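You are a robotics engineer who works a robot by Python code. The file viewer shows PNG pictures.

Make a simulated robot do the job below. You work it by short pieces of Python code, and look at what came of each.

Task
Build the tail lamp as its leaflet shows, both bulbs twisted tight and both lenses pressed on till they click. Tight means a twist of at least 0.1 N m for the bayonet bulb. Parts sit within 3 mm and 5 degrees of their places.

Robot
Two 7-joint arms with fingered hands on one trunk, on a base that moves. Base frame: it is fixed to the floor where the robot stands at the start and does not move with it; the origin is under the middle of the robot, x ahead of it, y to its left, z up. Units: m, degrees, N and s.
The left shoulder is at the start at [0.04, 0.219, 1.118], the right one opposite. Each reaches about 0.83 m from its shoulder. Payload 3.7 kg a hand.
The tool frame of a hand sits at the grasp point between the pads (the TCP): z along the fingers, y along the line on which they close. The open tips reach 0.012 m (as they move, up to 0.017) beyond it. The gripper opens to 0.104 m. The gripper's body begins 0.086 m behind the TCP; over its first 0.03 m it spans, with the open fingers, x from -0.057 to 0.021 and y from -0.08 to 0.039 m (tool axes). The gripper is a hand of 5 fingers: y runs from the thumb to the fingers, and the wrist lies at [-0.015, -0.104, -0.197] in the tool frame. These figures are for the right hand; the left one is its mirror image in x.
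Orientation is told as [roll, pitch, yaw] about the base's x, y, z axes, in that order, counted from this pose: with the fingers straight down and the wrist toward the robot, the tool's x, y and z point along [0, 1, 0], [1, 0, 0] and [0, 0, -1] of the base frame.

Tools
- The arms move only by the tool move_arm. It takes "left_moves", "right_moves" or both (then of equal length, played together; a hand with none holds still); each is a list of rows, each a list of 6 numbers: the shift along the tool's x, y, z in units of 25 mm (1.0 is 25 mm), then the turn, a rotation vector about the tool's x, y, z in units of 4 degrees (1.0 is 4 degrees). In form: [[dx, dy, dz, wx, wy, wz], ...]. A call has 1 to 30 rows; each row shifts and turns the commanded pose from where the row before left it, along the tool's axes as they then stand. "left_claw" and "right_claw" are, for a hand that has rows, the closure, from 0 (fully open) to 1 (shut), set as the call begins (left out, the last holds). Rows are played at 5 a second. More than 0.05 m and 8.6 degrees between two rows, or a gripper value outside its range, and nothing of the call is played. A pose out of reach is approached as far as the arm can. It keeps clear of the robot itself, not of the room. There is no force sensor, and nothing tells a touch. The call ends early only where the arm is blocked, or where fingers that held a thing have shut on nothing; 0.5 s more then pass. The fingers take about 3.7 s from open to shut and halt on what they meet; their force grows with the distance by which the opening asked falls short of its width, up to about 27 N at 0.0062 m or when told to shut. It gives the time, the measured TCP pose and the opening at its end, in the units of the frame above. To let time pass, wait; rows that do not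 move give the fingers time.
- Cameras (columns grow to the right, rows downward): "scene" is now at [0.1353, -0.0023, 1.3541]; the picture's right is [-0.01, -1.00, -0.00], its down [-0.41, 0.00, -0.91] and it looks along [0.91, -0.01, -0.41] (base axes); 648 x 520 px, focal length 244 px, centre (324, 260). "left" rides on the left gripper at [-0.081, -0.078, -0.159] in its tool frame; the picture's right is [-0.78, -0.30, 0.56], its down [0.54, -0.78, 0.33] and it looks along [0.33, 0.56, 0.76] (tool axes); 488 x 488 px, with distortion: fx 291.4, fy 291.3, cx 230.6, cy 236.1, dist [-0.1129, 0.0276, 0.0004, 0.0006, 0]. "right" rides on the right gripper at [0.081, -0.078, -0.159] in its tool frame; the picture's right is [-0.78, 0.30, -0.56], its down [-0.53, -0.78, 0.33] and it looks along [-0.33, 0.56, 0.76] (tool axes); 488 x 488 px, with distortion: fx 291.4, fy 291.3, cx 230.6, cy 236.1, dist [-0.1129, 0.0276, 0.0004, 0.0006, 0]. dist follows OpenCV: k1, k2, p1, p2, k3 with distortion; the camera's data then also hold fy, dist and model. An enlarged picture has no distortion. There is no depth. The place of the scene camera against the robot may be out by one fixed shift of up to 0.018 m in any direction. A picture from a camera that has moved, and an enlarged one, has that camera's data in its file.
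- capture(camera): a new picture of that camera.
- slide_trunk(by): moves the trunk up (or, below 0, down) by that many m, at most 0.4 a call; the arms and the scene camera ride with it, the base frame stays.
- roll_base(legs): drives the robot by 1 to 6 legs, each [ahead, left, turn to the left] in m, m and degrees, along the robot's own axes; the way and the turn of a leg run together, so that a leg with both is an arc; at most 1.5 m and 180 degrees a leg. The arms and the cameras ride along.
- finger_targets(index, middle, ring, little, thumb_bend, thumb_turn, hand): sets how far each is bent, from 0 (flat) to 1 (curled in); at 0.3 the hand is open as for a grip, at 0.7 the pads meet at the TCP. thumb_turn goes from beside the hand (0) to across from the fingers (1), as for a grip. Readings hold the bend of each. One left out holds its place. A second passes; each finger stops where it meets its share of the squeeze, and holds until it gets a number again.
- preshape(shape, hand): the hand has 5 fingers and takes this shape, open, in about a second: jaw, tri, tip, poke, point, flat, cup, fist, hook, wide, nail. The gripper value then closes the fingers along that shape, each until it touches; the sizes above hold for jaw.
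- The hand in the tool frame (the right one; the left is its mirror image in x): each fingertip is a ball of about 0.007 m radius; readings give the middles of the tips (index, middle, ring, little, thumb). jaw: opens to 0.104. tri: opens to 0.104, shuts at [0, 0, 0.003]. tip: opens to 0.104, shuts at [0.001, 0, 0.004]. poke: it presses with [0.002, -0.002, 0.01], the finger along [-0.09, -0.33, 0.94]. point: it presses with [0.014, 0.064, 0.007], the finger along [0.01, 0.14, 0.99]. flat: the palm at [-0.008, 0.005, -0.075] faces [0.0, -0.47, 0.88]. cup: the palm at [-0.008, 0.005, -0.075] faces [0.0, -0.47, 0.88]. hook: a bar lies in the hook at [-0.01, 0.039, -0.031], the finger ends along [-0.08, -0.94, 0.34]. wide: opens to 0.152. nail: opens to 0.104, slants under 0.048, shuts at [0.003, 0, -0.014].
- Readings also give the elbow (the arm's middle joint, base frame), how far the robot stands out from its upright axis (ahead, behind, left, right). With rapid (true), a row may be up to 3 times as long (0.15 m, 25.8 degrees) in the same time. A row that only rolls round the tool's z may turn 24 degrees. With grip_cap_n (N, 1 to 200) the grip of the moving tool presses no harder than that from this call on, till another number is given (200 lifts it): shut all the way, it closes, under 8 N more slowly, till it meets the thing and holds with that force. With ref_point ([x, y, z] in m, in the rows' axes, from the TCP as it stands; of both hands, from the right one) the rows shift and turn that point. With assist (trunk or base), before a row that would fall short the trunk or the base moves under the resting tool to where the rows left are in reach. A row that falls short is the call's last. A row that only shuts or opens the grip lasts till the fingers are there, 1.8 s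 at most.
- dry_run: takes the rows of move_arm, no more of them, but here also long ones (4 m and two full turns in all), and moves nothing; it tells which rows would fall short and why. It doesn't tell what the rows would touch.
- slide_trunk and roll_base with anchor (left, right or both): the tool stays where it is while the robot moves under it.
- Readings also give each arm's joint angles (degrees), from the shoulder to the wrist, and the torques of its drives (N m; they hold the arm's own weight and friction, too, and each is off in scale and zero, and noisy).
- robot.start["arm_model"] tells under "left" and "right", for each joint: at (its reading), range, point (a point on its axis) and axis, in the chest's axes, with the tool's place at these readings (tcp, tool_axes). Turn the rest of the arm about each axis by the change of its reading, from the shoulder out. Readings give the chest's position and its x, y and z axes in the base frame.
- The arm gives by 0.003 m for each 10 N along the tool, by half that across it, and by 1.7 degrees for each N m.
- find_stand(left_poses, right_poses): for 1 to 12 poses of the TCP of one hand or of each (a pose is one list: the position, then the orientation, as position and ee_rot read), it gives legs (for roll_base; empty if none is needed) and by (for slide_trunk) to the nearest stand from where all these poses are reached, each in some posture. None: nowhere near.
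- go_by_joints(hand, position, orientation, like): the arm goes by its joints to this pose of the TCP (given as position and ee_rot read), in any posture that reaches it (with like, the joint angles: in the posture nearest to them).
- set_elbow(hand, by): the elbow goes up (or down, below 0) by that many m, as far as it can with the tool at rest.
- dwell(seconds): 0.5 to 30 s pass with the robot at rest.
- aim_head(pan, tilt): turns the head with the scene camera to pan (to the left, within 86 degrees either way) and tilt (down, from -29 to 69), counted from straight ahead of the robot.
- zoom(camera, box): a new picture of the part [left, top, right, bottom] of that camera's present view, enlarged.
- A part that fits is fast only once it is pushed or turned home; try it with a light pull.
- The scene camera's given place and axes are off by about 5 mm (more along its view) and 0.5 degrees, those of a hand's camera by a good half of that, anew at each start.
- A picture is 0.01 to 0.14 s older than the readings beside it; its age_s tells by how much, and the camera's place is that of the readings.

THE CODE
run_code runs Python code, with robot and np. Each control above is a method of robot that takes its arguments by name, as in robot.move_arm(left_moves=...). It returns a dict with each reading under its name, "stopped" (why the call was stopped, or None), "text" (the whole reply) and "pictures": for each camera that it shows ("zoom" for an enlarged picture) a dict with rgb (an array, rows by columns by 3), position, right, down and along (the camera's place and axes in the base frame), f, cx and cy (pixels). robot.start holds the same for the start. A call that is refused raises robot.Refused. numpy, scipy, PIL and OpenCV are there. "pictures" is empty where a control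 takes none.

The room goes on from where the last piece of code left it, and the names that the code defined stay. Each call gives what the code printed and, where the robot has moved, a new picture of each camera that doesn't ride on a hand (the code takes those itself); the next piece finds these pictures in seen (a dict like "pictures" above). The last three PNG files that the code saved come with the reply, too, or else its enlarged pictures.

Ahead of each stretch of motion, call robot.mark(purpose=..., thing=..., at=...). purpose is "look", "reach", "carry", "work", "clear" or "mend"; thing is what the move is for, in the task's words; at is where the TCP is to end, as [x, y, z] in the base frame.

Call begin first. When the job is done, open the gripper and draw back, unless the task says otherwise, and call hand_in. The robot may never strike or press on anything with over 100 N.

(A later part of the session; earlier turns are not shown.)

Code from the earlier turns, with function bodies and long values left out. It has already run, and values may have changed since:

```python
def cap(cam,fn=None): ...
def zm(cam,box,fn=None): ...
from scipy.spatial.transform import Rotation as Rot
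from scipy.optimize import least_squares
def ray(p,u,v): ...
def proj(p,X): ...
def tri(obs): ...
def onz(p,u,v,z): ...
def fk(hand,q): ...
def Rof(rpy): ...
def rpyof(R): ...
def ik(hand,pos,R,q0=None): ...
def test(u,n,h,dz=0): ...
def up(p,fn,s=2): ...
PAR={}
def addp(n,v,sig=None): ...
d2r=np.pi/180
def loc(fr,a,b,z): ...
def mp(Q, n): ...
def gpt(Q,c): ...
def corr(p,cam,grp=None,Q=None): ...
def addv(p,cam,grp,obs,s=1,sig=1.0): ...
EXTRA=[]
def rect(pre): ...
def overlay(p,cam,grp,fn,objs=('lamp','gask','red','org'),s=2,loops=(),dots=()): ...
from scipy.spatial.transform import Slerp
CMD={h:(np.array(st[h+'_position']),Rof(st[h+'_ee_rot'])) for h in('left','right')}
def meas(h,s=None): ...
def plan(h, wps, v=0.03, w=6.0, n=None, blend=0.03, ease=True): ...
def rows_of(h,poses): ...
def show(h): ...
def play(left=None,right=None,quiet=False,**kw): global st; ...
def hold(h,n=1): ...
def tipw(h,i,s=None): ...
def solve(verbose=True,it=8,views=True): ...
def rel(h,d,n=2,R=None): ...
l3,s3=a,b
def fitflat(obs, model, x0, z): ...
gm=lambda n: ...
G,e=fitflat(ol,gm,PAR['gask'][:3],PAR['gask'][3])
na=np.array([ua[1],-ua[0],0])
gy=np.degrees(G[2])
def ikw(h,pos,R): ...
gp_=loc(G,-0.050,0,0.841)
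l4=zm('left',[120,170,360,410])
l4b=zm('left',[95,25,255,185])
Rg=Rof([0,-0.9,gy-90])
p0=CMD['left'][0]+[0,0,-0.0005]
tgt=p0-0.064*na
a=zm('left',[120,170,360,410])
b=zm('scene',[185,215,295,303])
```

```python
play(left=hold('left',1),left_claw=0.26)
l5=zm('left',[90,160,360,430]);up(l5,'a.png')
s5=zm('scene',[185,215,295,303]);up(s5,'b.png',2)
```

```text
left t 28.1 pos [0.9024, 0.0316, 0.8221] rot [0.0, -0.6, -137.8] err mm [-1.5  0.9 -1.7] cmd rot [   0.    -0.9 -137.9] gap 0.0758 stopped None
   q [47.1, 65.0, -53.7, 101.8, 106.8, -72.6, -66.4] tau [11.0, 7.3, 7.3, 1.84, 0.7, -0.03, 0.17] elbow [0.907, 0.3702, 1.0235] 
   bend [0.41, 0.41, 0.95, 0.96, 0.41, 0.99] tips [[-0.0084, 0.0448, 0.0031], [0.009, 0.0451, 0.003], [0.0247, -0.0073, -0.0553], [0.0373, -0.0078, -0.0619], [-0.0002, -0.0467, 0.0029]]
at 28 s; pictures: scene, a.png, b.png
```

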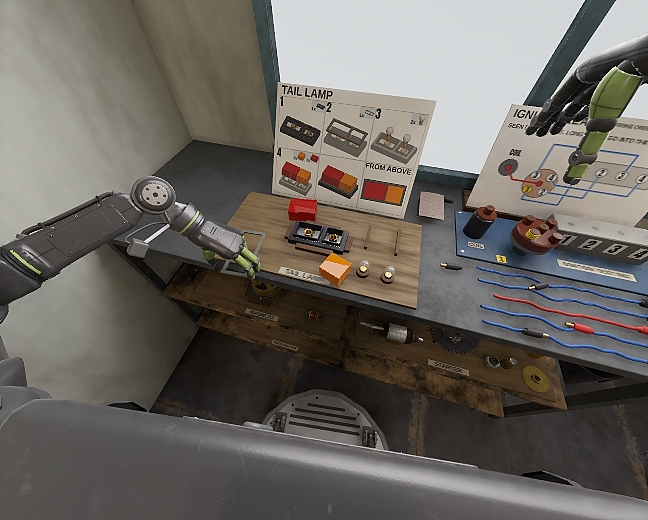

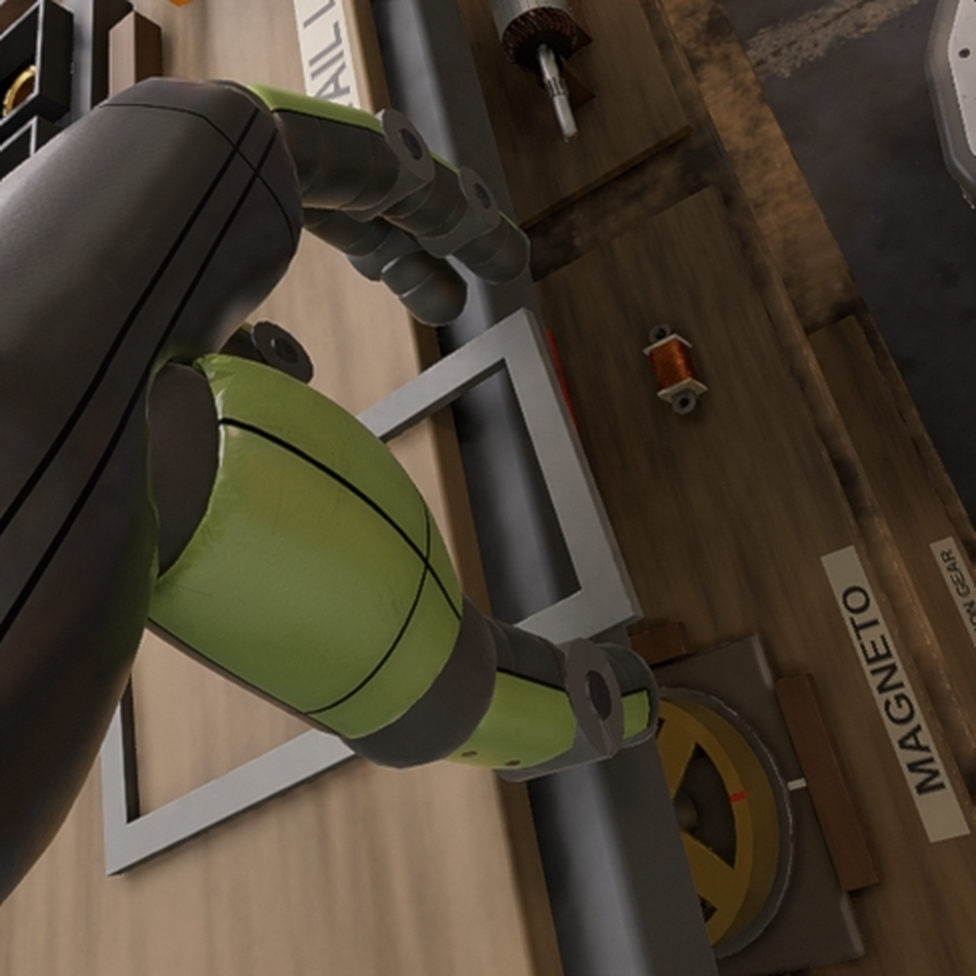

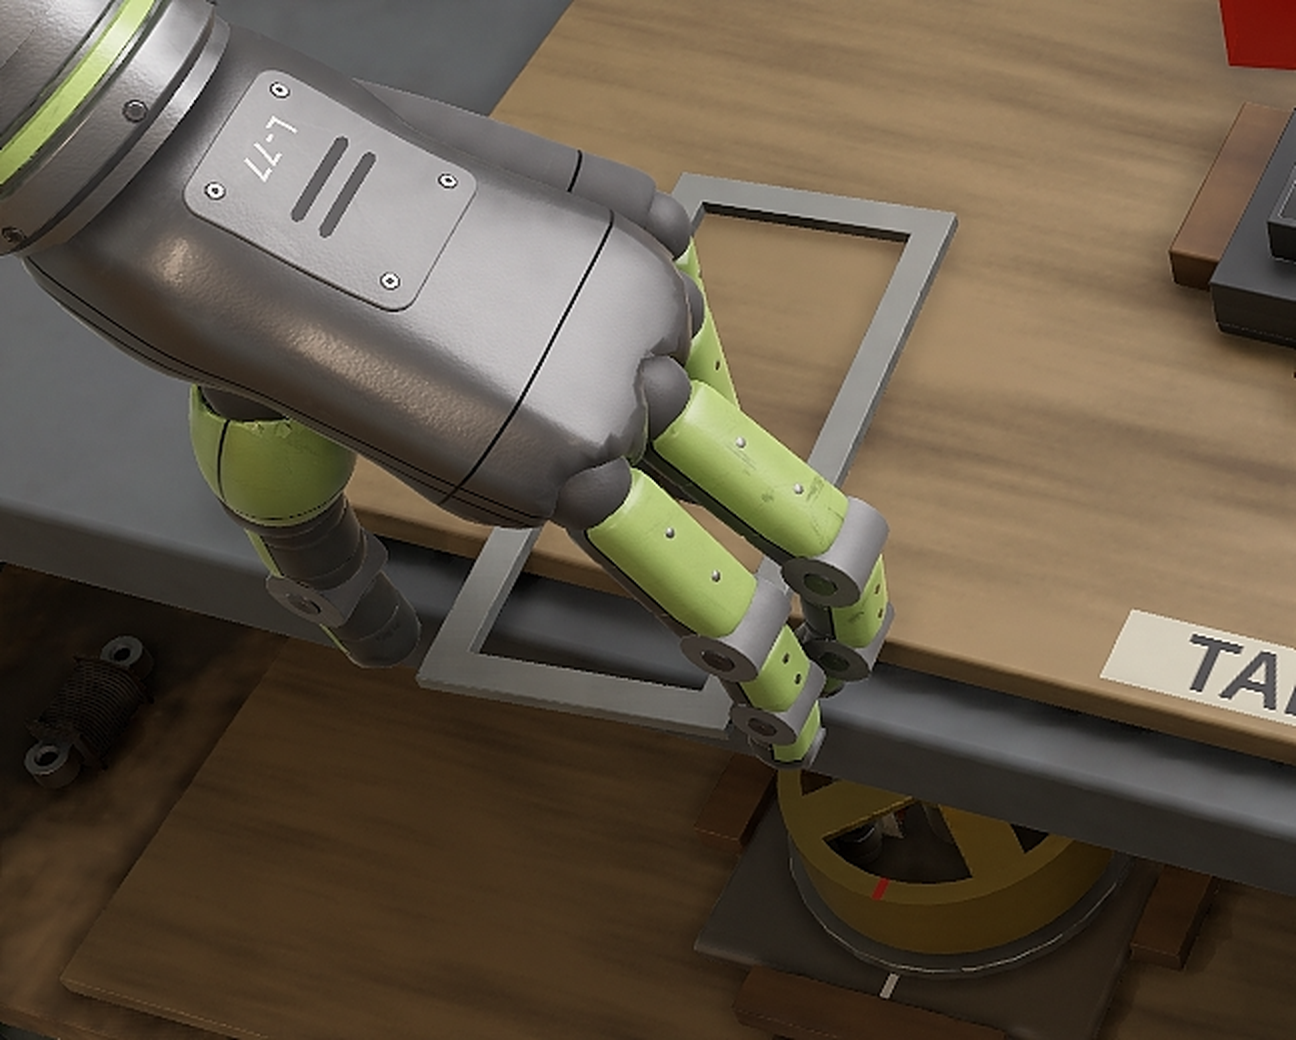

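```python
mp0=mp
def mp(Q,n):
    k=n.split('_')
    if k[0][0]=='G' and k[0] in Q:   # gasket at another pose: 3 params flat, or 6 params free
        g=Q[k[0]];a,b=gpt(Q,k[1])
        if len(g)==3: return loc(g,a,b,Q['gask'][3])
        return g[:3]+Rot.from_euler('xyz',g[3:]).apply([a,b,0])
    return mp0(Q,n)
pre=lambda s,d:{s+'_'+k:v for k,v in d.items()}
addp('G2',G);addp('G3',G-np.r_[0.055*na[:2],0])
addv(l3,'left','left_3',{**pre('G2',{'fl':(390,884),'fr':(715,788),'4l':(414,827),'4r':(652,751),'3r':(560,497),'2r':(547,459),'1r':(449,196),'br':(468,154),'1l':(286,293)}),'base_front_left':(861,243),'L_front_left':(892,137),'red_fl_0':(617,33)},2,.7)
addv(l4,'left','left_4',pre('G2',{'fr':(559,290),'fl':(708,614),'4r':(539,343),'4l':(644,590),'3r':(352,464),'bl':(109,919),'1l':(130,864)}),2,.7)
addv(l4b,'left','left_4',{'or_a':(623,474),'or_b':(418,585),'or_d':(660,255),'or_c':(461,378),'or_b_0':(542,695),'or_a_0':(742,601),'or_d_0':(767,391),'S_front_right':(314,675),'S_back_right':(163,805),'base_front_right':(388,648),'sockS':(276,842),'L_front_right':(331,868)},2,1.5)
addv(l5,'left','left_5',pre('G3',{'fr':(526,307),'fl':(638,615),'4r':(503,358),'4l':(583,589),'bl':(107,874),'1l':(127,824)}),2,.7)
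addv(s5,'scene','scene_5',{**pre('G3',{'fl':(416,678),'bl':(684,173),'br':(954,213),'1l':(703,202),'1r':(909,233),'4l':(468,653)}),'base_front_left':(1211,284)},2)
EXTRA.append(lambda Q:(Q['zb']-0.8126)/0.0005)
solve(['c_left','c_scene','sh_scene','lamp','lampz','lampd','gask','gaskd','G3','zb','org','orgd','red','redd'],views=8)
G=PAR['G3'];print(np.degrees(G[2]),np.r_[G[:2],0]@na)
for i in(0,1,4):
    X=tipw('left',i);print(Rot.from_euler('z',-G[2]).apply(X-np.r_[G[:2],0]),X@na)
```

```text
c_scene [ 0.0031 -0.0073 -0.0119  0.0081  0.0084  0.0031] +- [3.6 2.  1.9 1.3 2.  1.5]
sh_scene [-0.0062 -0.0045  0.0005] +- [2.  3.7 2.3]
c_left [0.0014 0.001  0.0004 0.0029 0.0001 0.0052] +- [0.4 0.4 0.6 1.1 1.3 1.5]
lamp [ 0.8656 -0.1953  0.6307] +- [0.4 0.4 2. ]
lampz [0.829  0.8416 0.8324] +- [0.5 0.5 0.5]
lampd [ 0.0748  0.0358  0.0248  0.0638 -0.0056 -0.0163 -0.0641  0.0288 -0.0401] +- [0.1 0.1 0.1 0.1 0.1 0.2 0.2 0.2 0.2]
gask [ 0.9746 -0.057  -0.7326  0.8157] +- [0.3 0.3 2.1 0.5]
gaskd [ 0.0728  0.0338  0.0257  0.0649 -0.0067 -0.0152 -0.0645] +- [0.2 0.1 0.1 0.2 0.1 0.1 0.2]
red [ 0.9705 -0.2183  0.8274  0.8464] +- [0.5 0.4 2.8 0.5]
redd [0.0378 0.0276] +- [0.1 0.1]
org [ 0.7539 -0.1595 -1.292   0.8461] +- [0.5 0.5 3.3 0.5]
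orgd [0.0267 0.0277] +- [0.1 0.1]
zb [0.8122] +- [0.4]
G3 [ 0.9483 -0.0148 -0.8533] +- [0.4 0.4 2.5]
left_2 rms 0.61 max g_fl [1.1 0.9] [ 1.1  0.8 -0.1 -0.9  0.9 -0.6]
left_2 rms 1.31 max red_fl [0.7 2.7] [ 1.1  0.8 -0.1 -0.9  0.9 -0.6]
scene_2 rms 0.68 max ti2 [ 1.2 -0.3] [ 0.2  0.2  0.  -0.5  0.6  0.3]
left_3 rms 0.76 max base_front_left [-0.2  2. ] [ 0.3  0.4  1.1 -0.1  0.4  0.5]
left_4 rms 0.61 max G2_fr [ 0.2 -0.9] [-1.1 -1.1 -1.   0.8 -1.6 -0.5]
left_4 rms 1.51 max or_a [1.9 1.3] [-1.1 -1.1 -1.   0.8 -1.6 -0.5]
left_5 rms 0.76 max G3_4r [ 1.2 -0.5] [-0.3 -0.1 -0.2 -0.  -0.1 -0.1]
scene_5 rms 0.73 max G3_1r [0.9 0.3] [ 0.2  0.1 -0.  -0.3  0.3  0.2]
-48.8910557807733 0.5709324362249869
[-0.0727 -0.049   0.8195] 0.5027736977490278
[-0.0553 -0.049   0.8196] 0.5201073942558007
[-0.0662  0.0426  0.8187] 0.5012311013519817
at 28 s; pictures: none, as the robot has not moved
```

```python
gy=np.degrees(G[2]);Rg=Rof([0,-0.9,gy-90])
d=Rot.from_euler('z',G[2]).apply([0.0052,0.003,-0.0050])
robot.mark(purpose="reach",thing="gasket",at=[float(x) for x in meas('left')[0]+d])
play(left=rel('left',d,n=3,R=Rg))
def tipsin(h,fr):
    for i in(0,1,4):
        X=tipw(h,i);print('tip',i,Rot.from_euler('z',-fr[2]).apply(X-np.r_[fr[:2],0]),round(X@na,4))
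tipsin('left',G)
a=zm('left',[170,200,360,390]);up(a,'a.png')
```

```text
left t 29.0 pos [0.9085, 0.0299, 0.8178] rot [-0.1, -0.9, -138.9] err mm [-1.1  1.1 -1. ] cmd rot [   0.    -0.9 -138.9] gap 0.0759 stopped None
   q [47.2, 63.9, -53.8, 99.6, 107.0, -73.7, -68.6] tau [11.09, 7.21, 7.18, 1.74, 0.64, -0.02, 0.19] elbow [0.9095, 0.3661, 1.0248] 
   bend [0.41, 0.41, 0.95, 0.96, 0.41, 0.99] tips [[-0.0084, 0.0448, 0.0031], [0.009, 0.0451, 0.003], [0.0247, -0.0073, -0.0553], [0.0373, -0.0078, -0.0619], [-0.0002, -0.0456, 0.0031]]
tip 0 [-0.0683 -0.0454  0.8154] 0.5069
tip 1 [-0.0509 -0.0457  0.8155] 0.5242
tip 4 [-0.0601  0.045   0.814 ] 0.5072
at 29 s; pictures: scene, a.png
```

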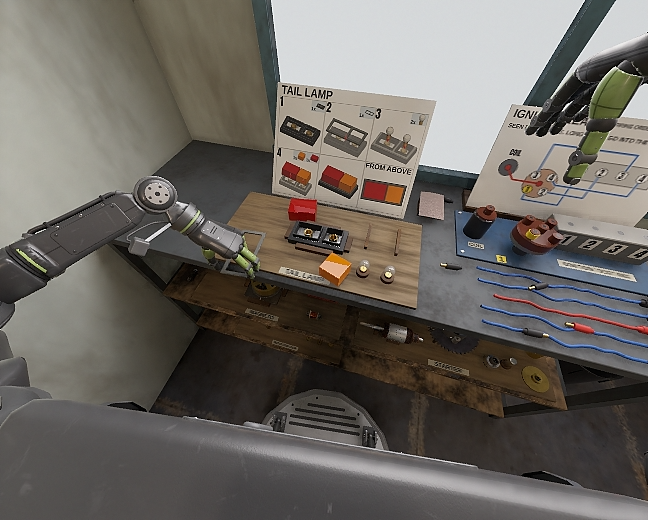

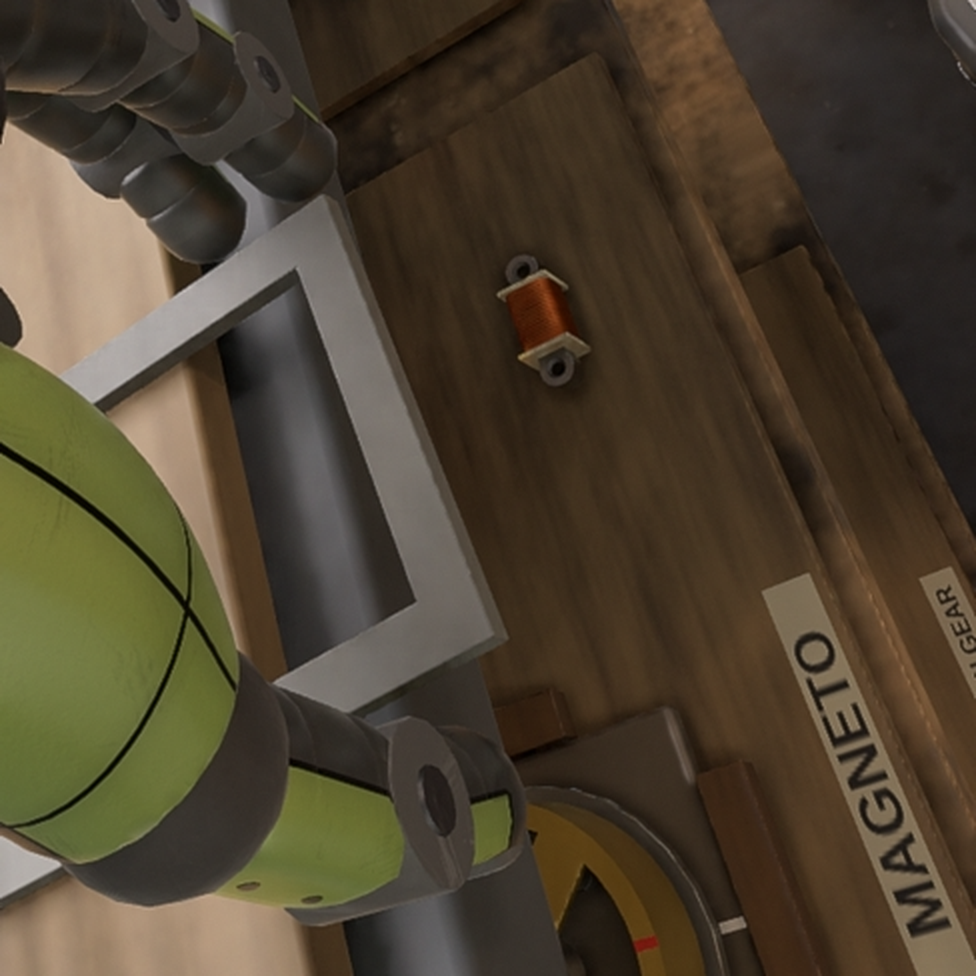

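```python
play(left=hold('left',1),left_claw=0.44,grip_cap_n=7)
tipsin('left',G)
a=zm('left',[90,160,360,430]);up(a,'a.png')
b=zm('scene',[185,215,295,303]);up(b,'b.png',1)
```

```text
left t 30.3 pos [0.9093, 0.0283, 0.817] rot [-0.1, -0.9, -138.9] err mm [-0.3 -0.5 -1.8] cmd rot [   0.    -0.9 -138.9] gap 0.0634 stopped None
   q [47.3, 63.8, -53.8, 99.4, 107.0, -73.7, -68.7] tau [11.37, 7.79, 7.35, 1.77, 0.69, -0.06, 0.19] elbow [0.9073, 0.3665, 1.023] 
   bend [0.45, 0.45, 0.99, 1.0, 0.46, 0.99] tips [[-0.0072, 0.0394, 0.0043], [0.0094, 0.0395, 0.0046], [0.0245, -0.0072, -0.0608], [0.0362, -0.0076, -0.0669], [0.0001, -0.0396, 0.0037]]
tip 0 [-0.0653 -0.0405  0.8133] 0.5094
tip 1 [-0.0487 -0.0406  0.813 ] 0.5259
tip 4 [-0.058   0.0385  0.8127] 0.5098
at 30 s; pictures: scene, a.png, b.png
```

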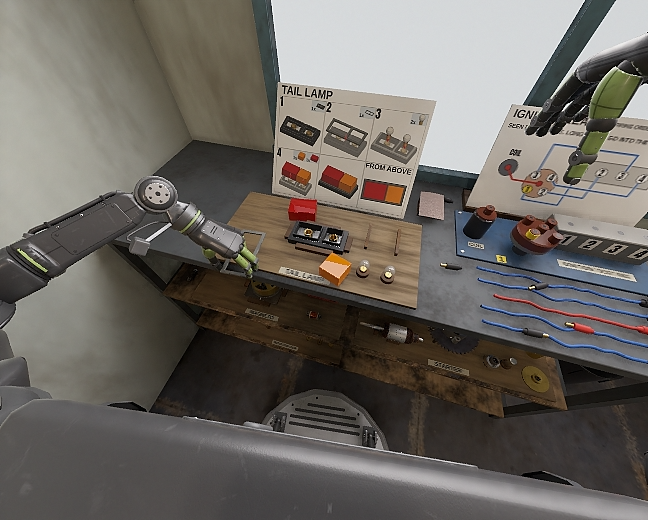

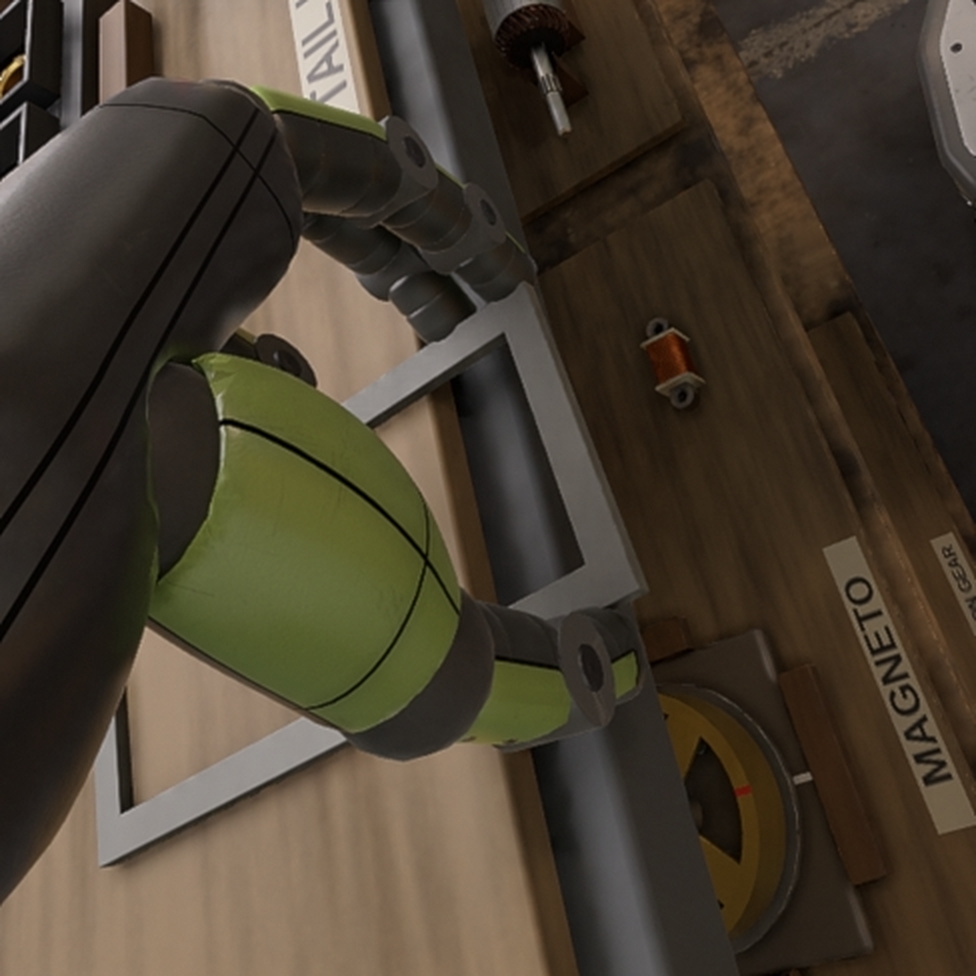

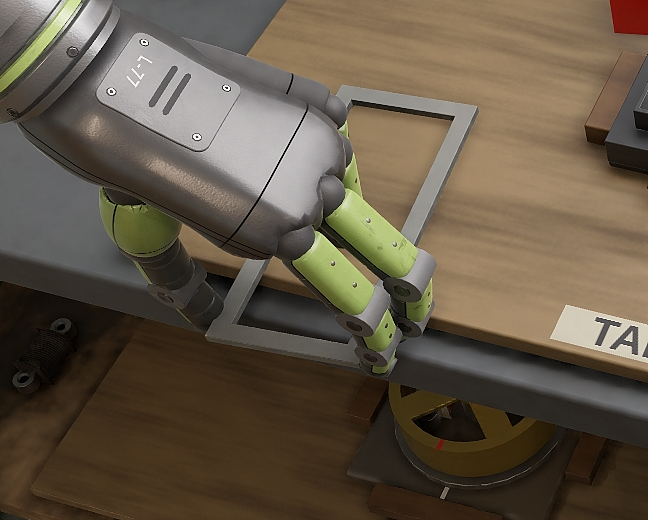

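```python
lb=loc(PAR['lamp'],-0.058,0,0.84)
robot.mark(purpose="carry",thing="gasket",at=[float(x) for x in lb])
p0=CMD['left'][0]
play(left=plan('left',[(p0+[0,0,0.014],Rg),(p0+0.05*na+[0,0,0.035],Rg)],v=0.008,blend=0.005))
l6=zm('left',[90,160,360,430]);up(l6,'a.png')
s6=zm('scene',[185,195,295,283]);up(s6,'b.png',2)
```

```text
left t 32.9 pos [0.939, -0.0106, 0.8531] rot [-0.1, -0.7, -138.9] err mm [-0.1  1.  -0.7] cmd rot [   0.    -0.9 -138.9] gap 0.0636 stopped None
   q [56.9, 56.5, -54.9, 89.6, 106.9, -81.0, -67.6] tau [13.38, 6.01, 7.52, 1.78, 0.77, 0.0, 0.14] elbow [0.9217, 0.3211, 1.0242] 
   bend [0.46, 0.45, 1.0, 1.0, 0.46, 1.0] tips [[-0.0086, 0.039, 0.0041], [0.0094, 0.0395, 0.0046], [0.0252, -0.0045, -0.0654], [0.037, -0.0066, -0.0715], [0.0001, -0.0396, 0.0037]]
at 33 s; pictures: scene, a.png, b.png
```

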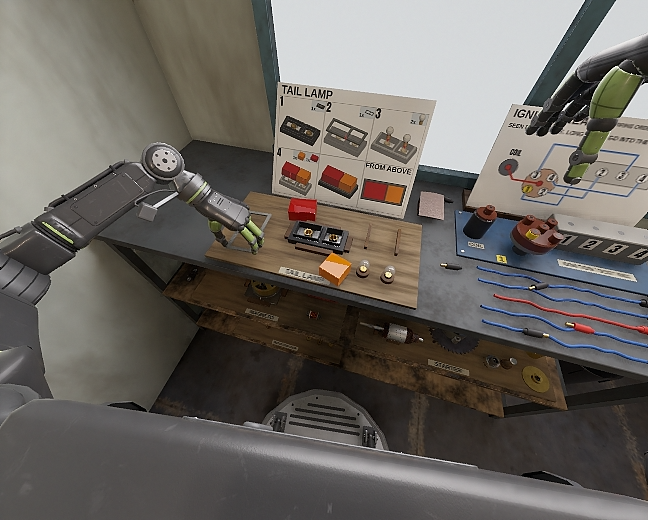

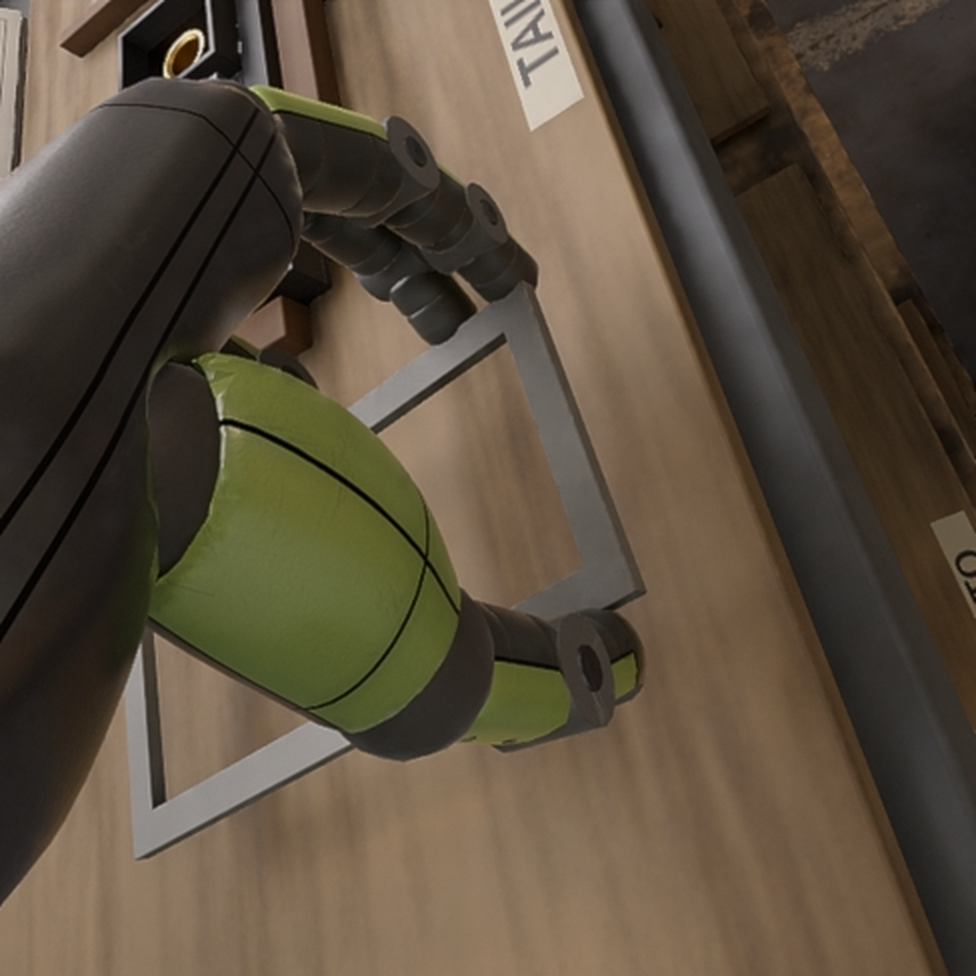

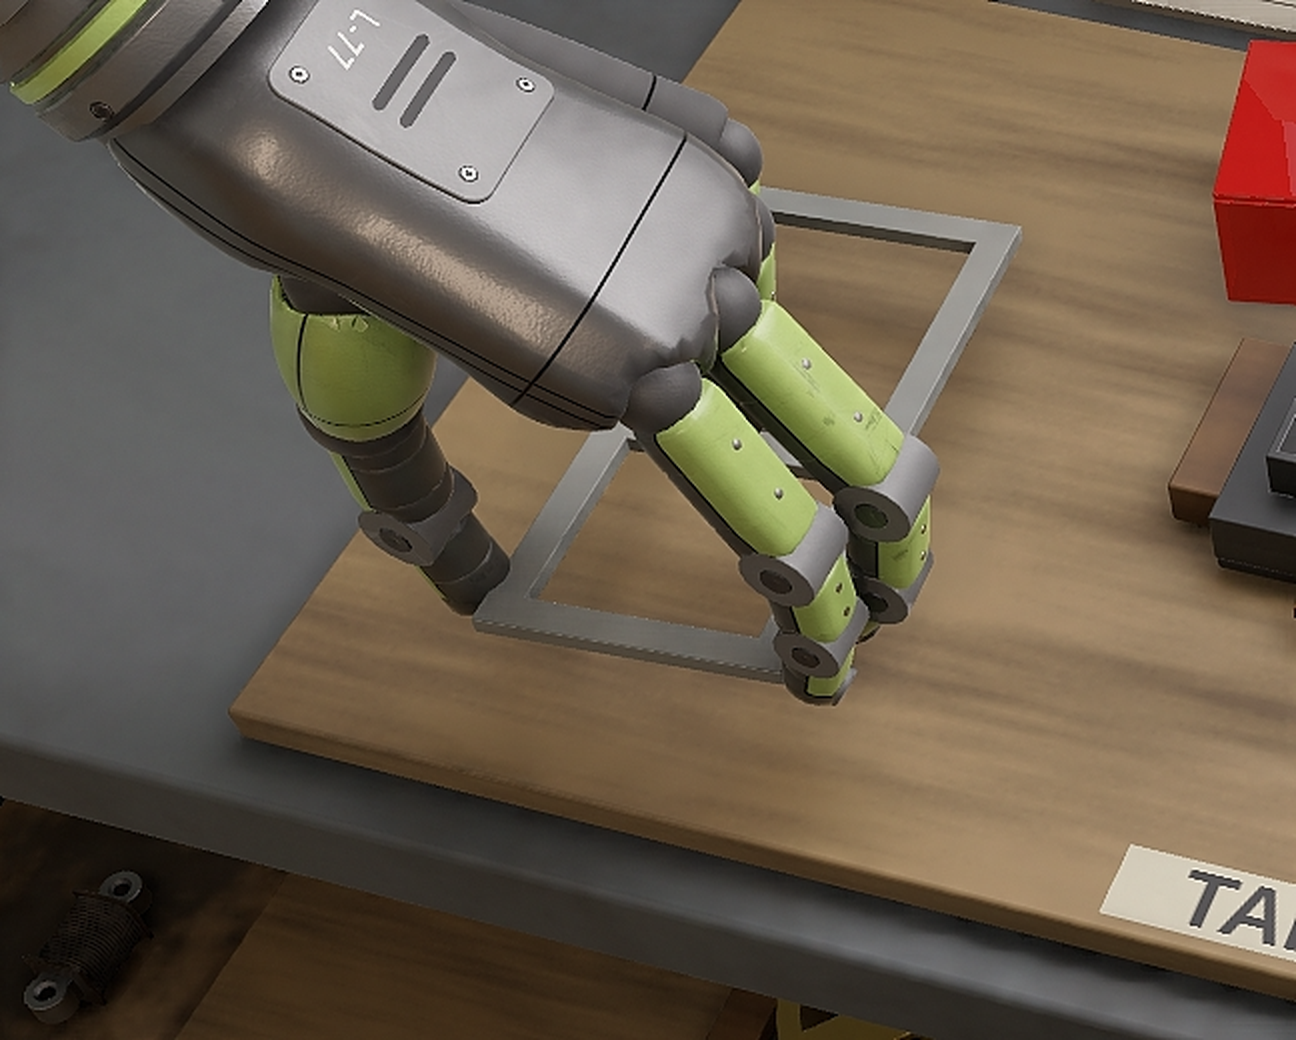

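```python
def fit6(obs,model,x0):
    def f(x):
        R=Rot.from_euler('xyz',x[3:]);return np.concatenate([w*(proj(q,x[:3]+R.apply(model(n)))[0]-[u,v]) for q,n,u,v,w in obs])
    s=least_squares(f,x0,x_scale=1e-3);return s.x,s.fun.round(1)
g3=lambda n:np.r_[gpt(PAR,n),0]
def O(p,cam,d,s=2,w=1,grp=None):
    q=corr(p,cam,grp);return [(q,n,u/s,v/s,w) for n,(u,v) in d.items()]
ol=O(l6,'left',{'fr':(524,280),'fl':(644,592),'4r':(505,331),'4l':(585,567),'bl':(135,858),'1l':(154,809)})
os_=O(s6,'scene',{'fl':(472,618),'br':(1020,226),'1r':(974,243),'4l':(527,596),'3l':(626,435)},grp='scene_5',w=.6)
for o in(ol,ol+os_):
    x,e=fit6(o,g3,np.r_[G[:2]+0.05*na[:2],0.85,0,0,G[2]]);print(x[:3],np.degrees(x[3:]),e)
p_,R_=meas('left');Rgo=Rot.from_euler('xyz',x[3:]).as_matrix()
inh=(R_.T@(x[:3]-p_),R_.T@Rgo);print(inh)
def tool_for(inh,pos,R):
    Rt=R@inh[1].T;return pos-Rt@inh[0],Rt
Rlamp=Rot.from_euler('z',PAR['lamp'][2]).as_matrix()
t=tool_for(inh,np.r_[PAR['lamp'][:2],0.862],Rlamp);print(t[0],rpyof(t[1]))
```

```text
[ 0.978  -0.0538  0.8463] [ -1.0098   3.7318 -49.9628] [-0.2 -0.5 -1.3 -0.1  0.2  0.4  1.5  0.1  0.3  0.3 -0.4 -0.3]
[ 0.9781 -0.054   0.8464] [ -0.7238   3.8518 -49.9915] [-0.6 -0.3 -2.4  0.1 -0.2  0.5  0.5  0.3 -0.1  0.3 -0.8 -0.3 -0.8  1.8 -0.2  0.5  0.3  0.3 -1.   1.7 -0.3  2.2]
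(array([ 0.0584, -0.001 ,  0.0066]), array([[ 0.9977,  0.0182,  0.0657],
       [ 0.0182, -0.9998,  0.0008],
       [ 0.0657,  0.0004, -0.9978]]))
[ 0.8195 -0.2316  0.8648] [  3.7646  -0.048  -52.8237]
at 33 s; pictures: none, as the robot has not moved
```

```python
pe,Re=tool_for(inh,np.r_[PAR['lamp'][:2],0.854],Rlamp)
def mixR(A,B,t): return Slerp([0,1],Rot.from_matrix([A,B]))(t).as_matrix()
p0,Ra=CMD['left']
w1=p0+0.25*(pe-p0);w1[2]=0.878
w2=p0+0.97*(pe-p0);w2[2]=0.876
ps=plan('left',[(w1,mixR(Ra,Re,.25)),(w2,Re),(pe,Re)],v=0.016,w=5.5,blend=0.012);print(len(ps))
play(left=ps)
l7=zm('left',[90,160,360,430]);up(l7,'a.png')
s7=zm('scene',[272,190,372,270]);up(s7,'b.png',2)
```

```text
21
left t 38.3 pos [0.8189, -0.2311, 0.8539] rot [3.7, -0.1, -52.7] err mm [-0.6  0.5 -2.9] cmd rot [  3.8  -0.  -52.8] gap 0.0643 stopped None
   q [64.7, 18.1, -70.2, 98.0, 32.2, -89.5, 60.4] tau [16.08, 0.64, 7.1, 2.6, -0.67, -0.03, 0.17] elbow [0.8763, 0.1168, 0.9945] 
   bend [0.46, 0.46, 1.0, 1.0, 0.45, 0.99] tips [[-0.0086, 0.039, 0.0041], [0.0104, 0.0386, 0.0044], [0.0252, -0.0045, -0.0654], [0.037, -0.0066, -0.0715], [0.0001, -0.0396, 0.0037]]
at 38 s; pictures: scene, a.png, b.png
```

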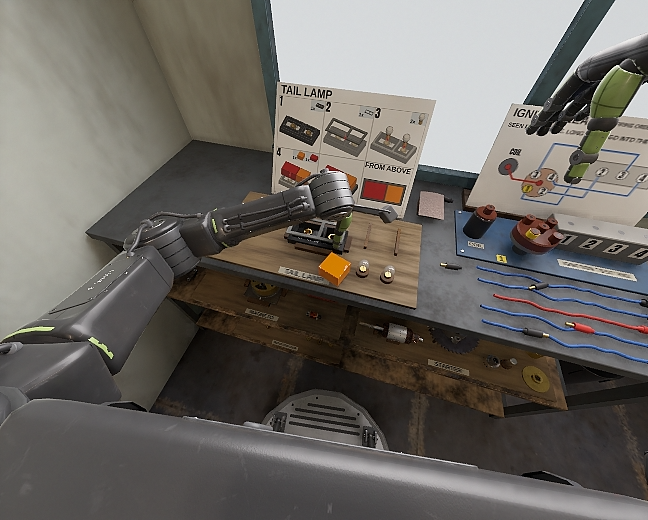

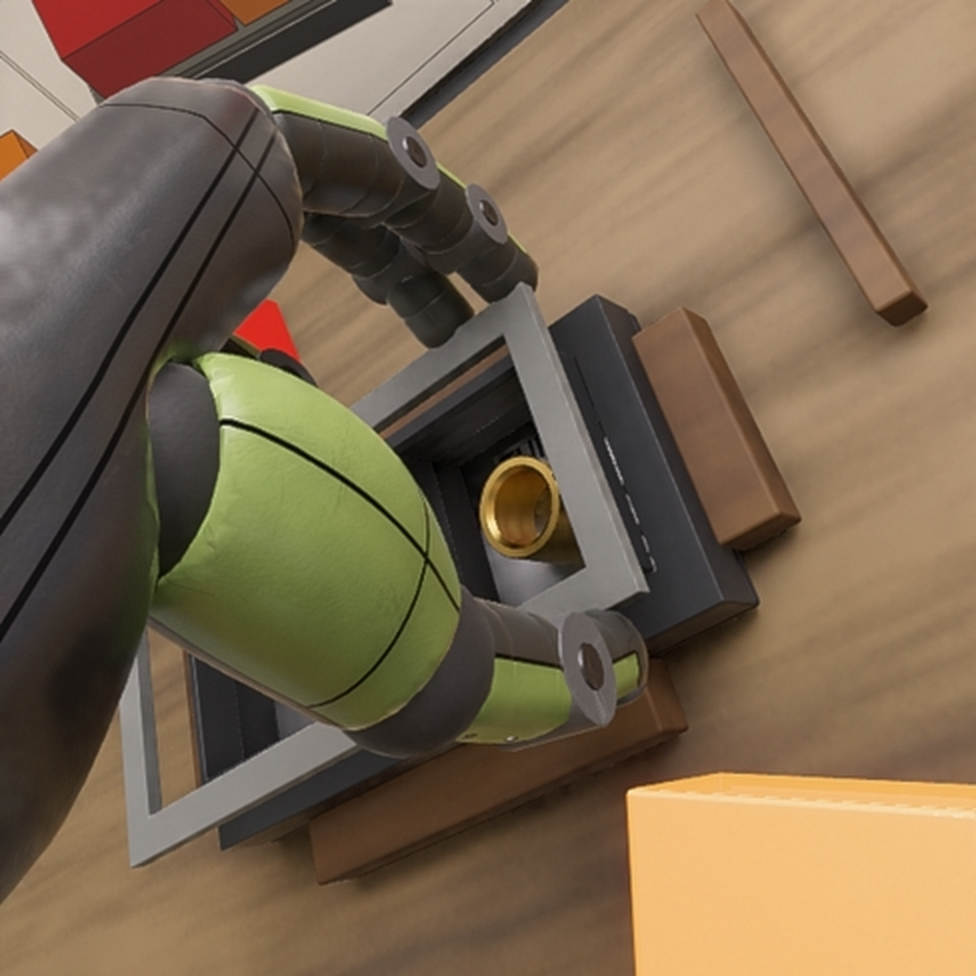

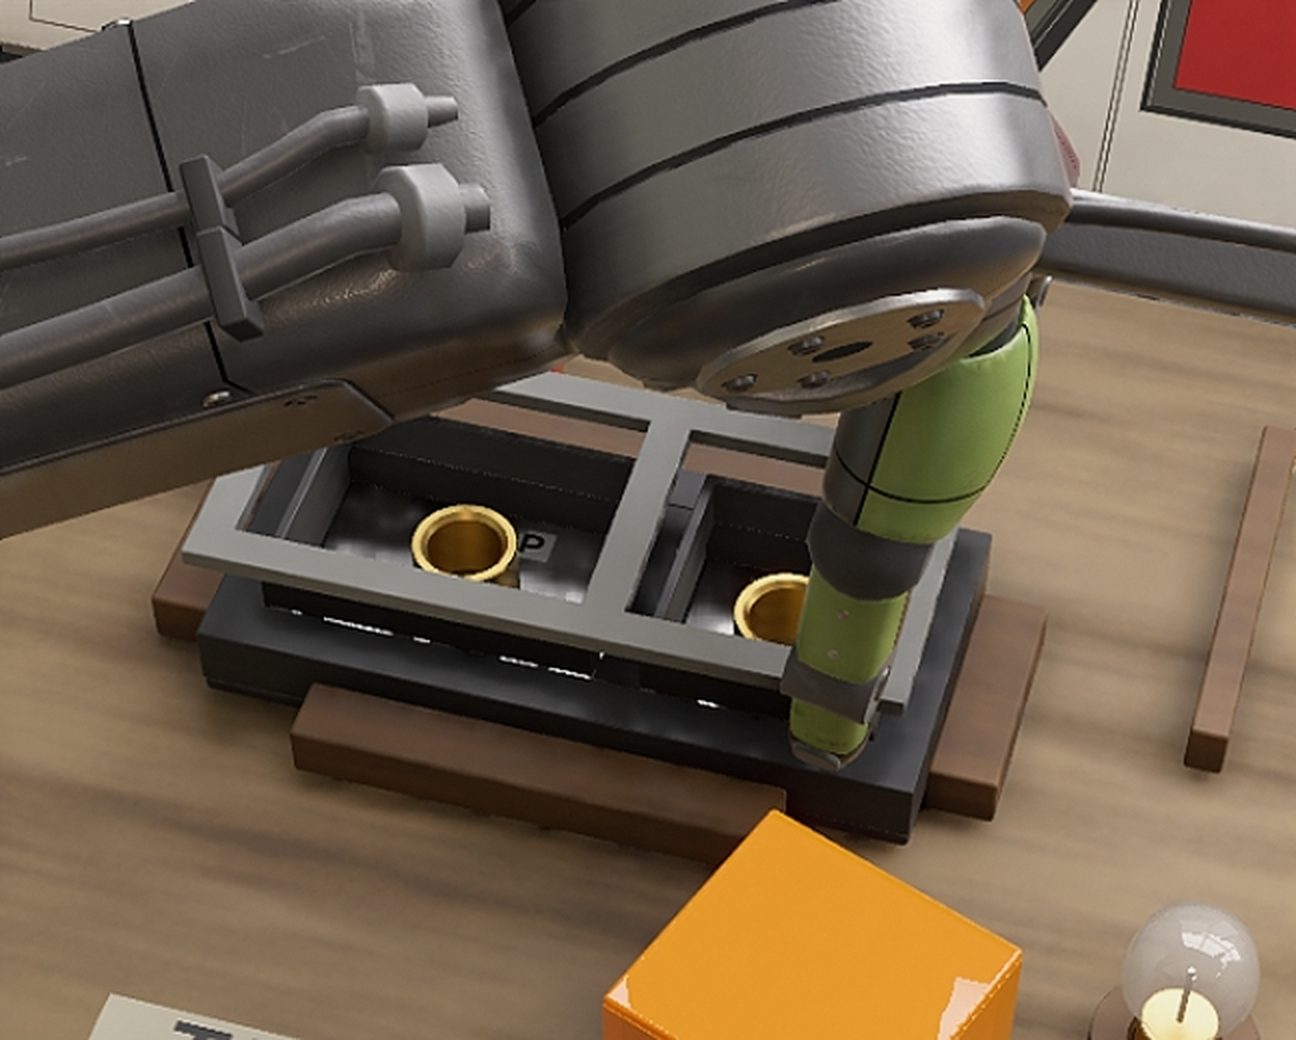

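```python
addp('G7',np.r_[PAR['lamp'][:2],0.851,0,0,PAR['lamp'][2]])
addp('n_left_7',np.zeros(6),[.0007]*3+[.1*d2r]*3)
addv(l7,'left','left_7',{**pre('G7',{'fr':(523,282),'fl':(644,590),'4r':(503,332),'4l':(585,567),'bl':(131,867),'1l':(149,818)}),'base_back_right':(597,294),'base_front_right':(722,600),'base_front_left':(219,851),'sockS':(520,507),'or_b':(627,792),'or_b_0':(722,772)},2,.7)
addv(s7,'scene','scene_7',{**pre('G7',{'bl':(182,551),'1l':(236,529),'2l':(582,603),'3l':(625,611),'2r':(651,420),'3r':(690,429),'fl':(903,704)}),'base_front_left':(196,634),'base_front_right':(914,795),'base_back_right':(992,535),'sockL':(465,543),'or_b':(775,809),'or_a':(604,997),'or_c':(1021,951)},2)
solve(['c_left','lamp','lampz','lampd','G7','gaskd'],it=5,views=2)
def relp(x):
    print('rel to lamp mm',(Rlamp.T@(x[:3]-np.r_[PAR['lamp'][:2],PAR['lampz'][1]])*1000).round(1),'rpy',np.degrees(x[3:]-[0,0,PAR['lamp'][2]]).round(2))
relp(PAR['G7'])
```

```text
c_left [0.0013 0.0009 0.0003 0.0026 0.     0.0048] +- [0.4 0.4 0.6 1.1 1.2 1.4]
lamp [ 0.8657 -0.1953  0.6309] +- [0.4 0.4 1.8]
lampz [0.8291 0.8417 0.8324] +- [0.5 0.5 0.5]
lampd [ 0.0748  0.0357  0.0248  0.0638 -0.0057 -0.0163 -0.0641  0.0288 -0.0401] +- [0.1 0.1 0.1 0.1 0.1 0.1 0.2 0.1 0.2]
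gaskd [ 0.0728  0.0338  0.0257  0.0649 -0.0067 -0.0152 -0.0645] +- [0.1 0.1 0.1 0.2 0.1 0.1 0.2]
G7 [ 0.8671 -0.1933  0.8531  0.0007 -0.0128  0.6472] +- [0.5 0.4 0.6 6.5 3.8 2.7]
left_7 rms 1.03 max or_b_0 [-1.1  1.3] [-0.3  0.7 -0.8 -0.5 -0.1 -0.3]
scene_7 rms 0.64 max base_front_right [-0.4 -1. ] [ 0.4  0.1  0.  -0.3  0.8 -0.1]
rel to lamp mm [ 2.3  0.9 11.3] rpy [ 0.04 -0.73  0.94]
at 38 s; pictures: none, as the robot has not moved
```

```python
def inhand(h,x):
    p_,R_=meas(h);return (R_.T@(x[:3]-p_),R_.T@Rot.from_euler('xyz',x[3:]).as_matrix())
def objpose(h,inh):
    p_,R_=meas(h);return np.r_[p_+R_@inh[0],Rot.from_matrix(R_@inh[1]).as_euler('xyz')]
def cmd_for(h,pos,R):
    # commanded pose which brings the measured pose to (pos,R) if the present error stays
    p_,R_=meas(h);return pos+(CMD[h][0]-p_),R@R_.T@CMD[h][1]
inh=inhand('left',PAR['G7'])
t=cmd_for('left',*tool_for(inh,np.r_[PAR['lamp'][:2],PAR['lampz'][1]+0.0052],Rlamp))
play(left=plan('left',[t],n=3,ease=False,blend=0))
relp(objpose('left',inh))
l8=zm('left',[90,160,360,430]);up(l8,'a.png')
s8=zm('scene',[272,190,372,270]);up(s8,'b.png',2)
```

```text
left t 39.3 pos [0.816, -0.2317, 0.8499] rot [3.3, -0.1, -53.4] err mm [-1.5  1.1 -1.5] cmd rot [  3.   -0.1 -53.8] gap 0.0628 stopped None
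   q [64.1, 18.2, -70.4, 98.0, 32.0, -88.4, 60.2] tau [16.04, 0.04, 6.82, 2.2, -0.74, 0.01, 0.22] elbow [0.8764, 0.1181, 0.9909] 
   bend [0.46, 0.46, 1.0, 1.0, 0.46, 1.0] tips [[-0.0084, 0.0382, 0.0043], [0.0076, 0.0385, 0.0041], [0.0252, -0.0045, -0.0654], [0.037, -0.0066, -0.0715], [0.0014, -0.0405, 0.003]]
rel to lamp mm [-0.4  1.3  6.9] rpy [ 0.04 -0.33  0.24]
at 39 s; pictures: scene, a.png, b.png
```

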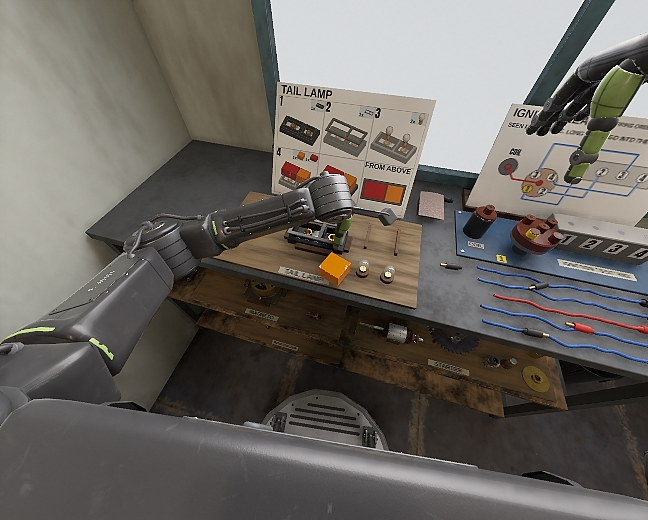

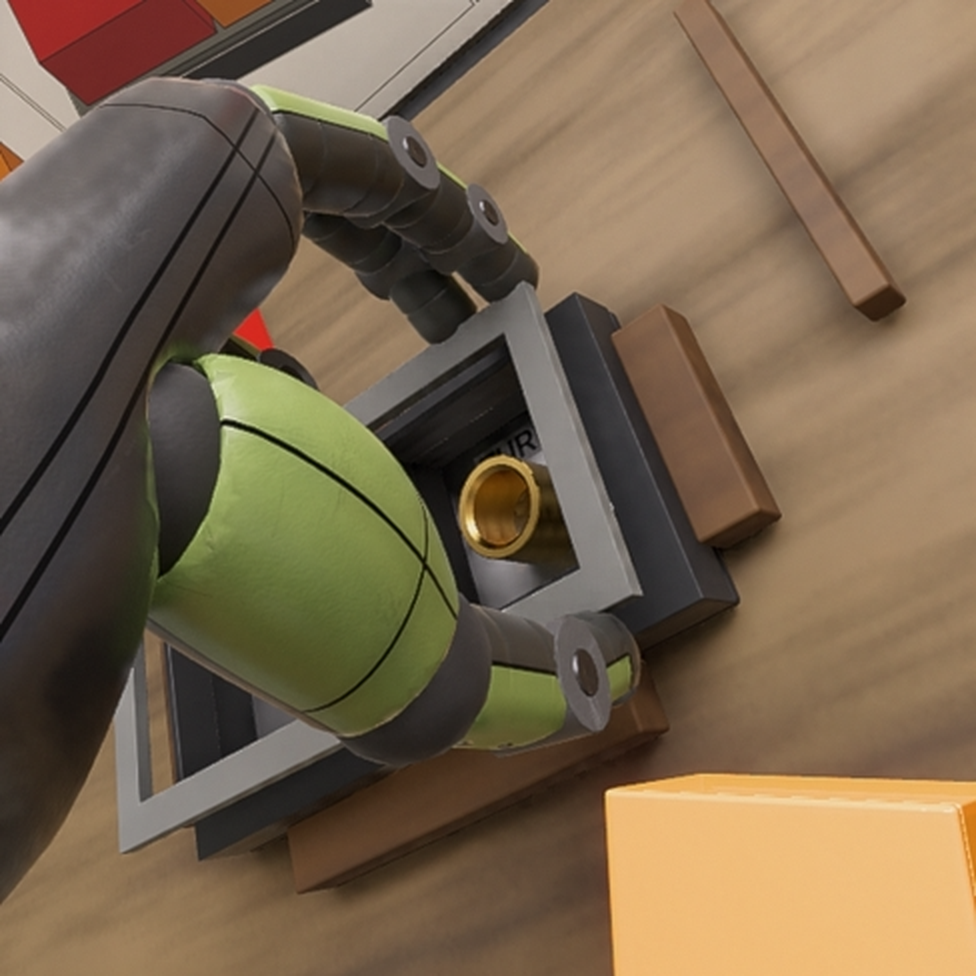

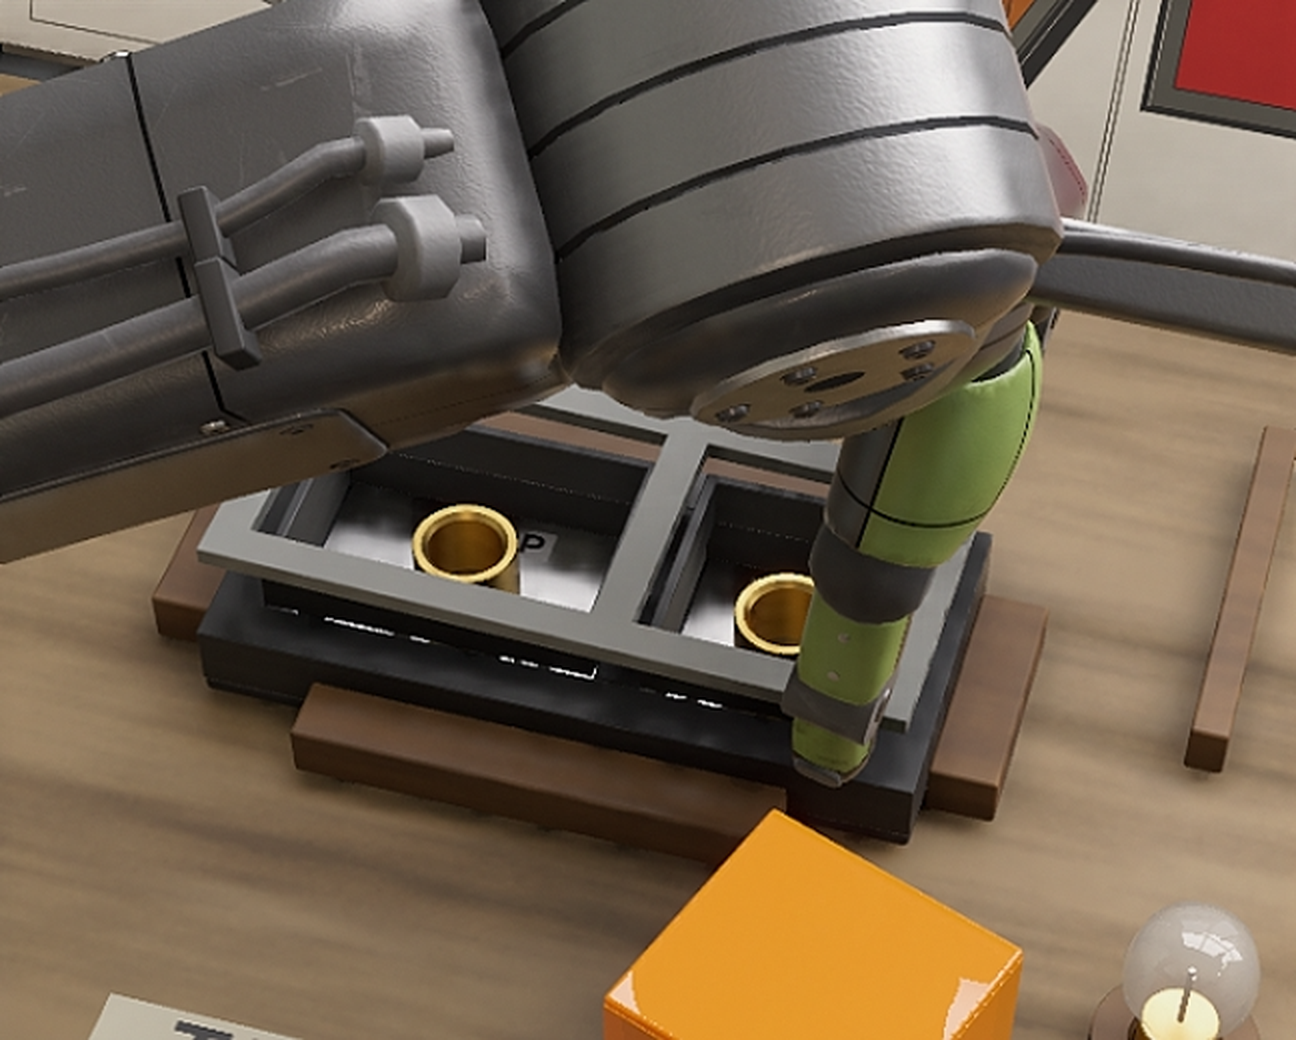

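```python
def refit_cam(p,cam,d,s=2):
    # small per-picture camera correction from fixed features
    ks=list(d);X=np.array([mp(PAR,k) for k in ks]);uv=np.array([d[k] for k in ks])/s;sg=np.array([.0007]*3+[.1*d2r]*3)
    def q(x): Q=dict(PAR);Q['n_tmp']=x*sg;return corr(p,cam,'tmp',Q)
    r=least_squares(lambda x:np.r_[((proj(q(x),X)-uv)/.7).ravel(),x],np.zeros(6));return q(r.x)
def O2(q,d,s=2,w=1): return [(q,n,u/s,v/s,w) for n,(u,v) in d.items()]
ql=refit_cam(l8,'left',{'base_back_right':(576,292),'base_front_right':(702,597),'base_front_left':(198,862),'sockS':(499,507),'or_b':(606,792)})
SFIX={'base_front_left':(196,634),'base_front_right':(914,795),'base_back_right':(992,535),'sockL':(465,543),'or_b':(775,809),'or_a':(604,997),'or_c':(1021,951)}
qs=refit_cam(s8,'scene',SFIX)
x,e=fit6(O2(ql,{'fr':(524,280),'fl':(638,594),'4r':(503,331),'4l':(579,569),'bl':(120,853),'1l':(140,803)})+O2(qs,{'bl':(197,550),'1l':(251,529),'2l':(592,612),'3l':(635,621),'2r':(667,434),'3r':(706,443),'fl':(905,722)}),g3,PAR['G7'])
print(e);relp(x);inh=inhand('left',x)
```

```text
[-0.3 -0.2 -1.5 -0.2  0.5  0.4  1.4 -0.3  0.5  0.2 -0.1  0.1 -0.1 -0.6 -0.8  0.1 -0.6 -0.  -1.3  0.5  0.5 -0.2  0.9 -0.1  1.2  0.1]
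rel to lamp mm [ 0.1 -0.6  7.7] rpy [ 0.39 -0.63 -1.21]
at 39 s; pictures: none, as the robot has not moved
```

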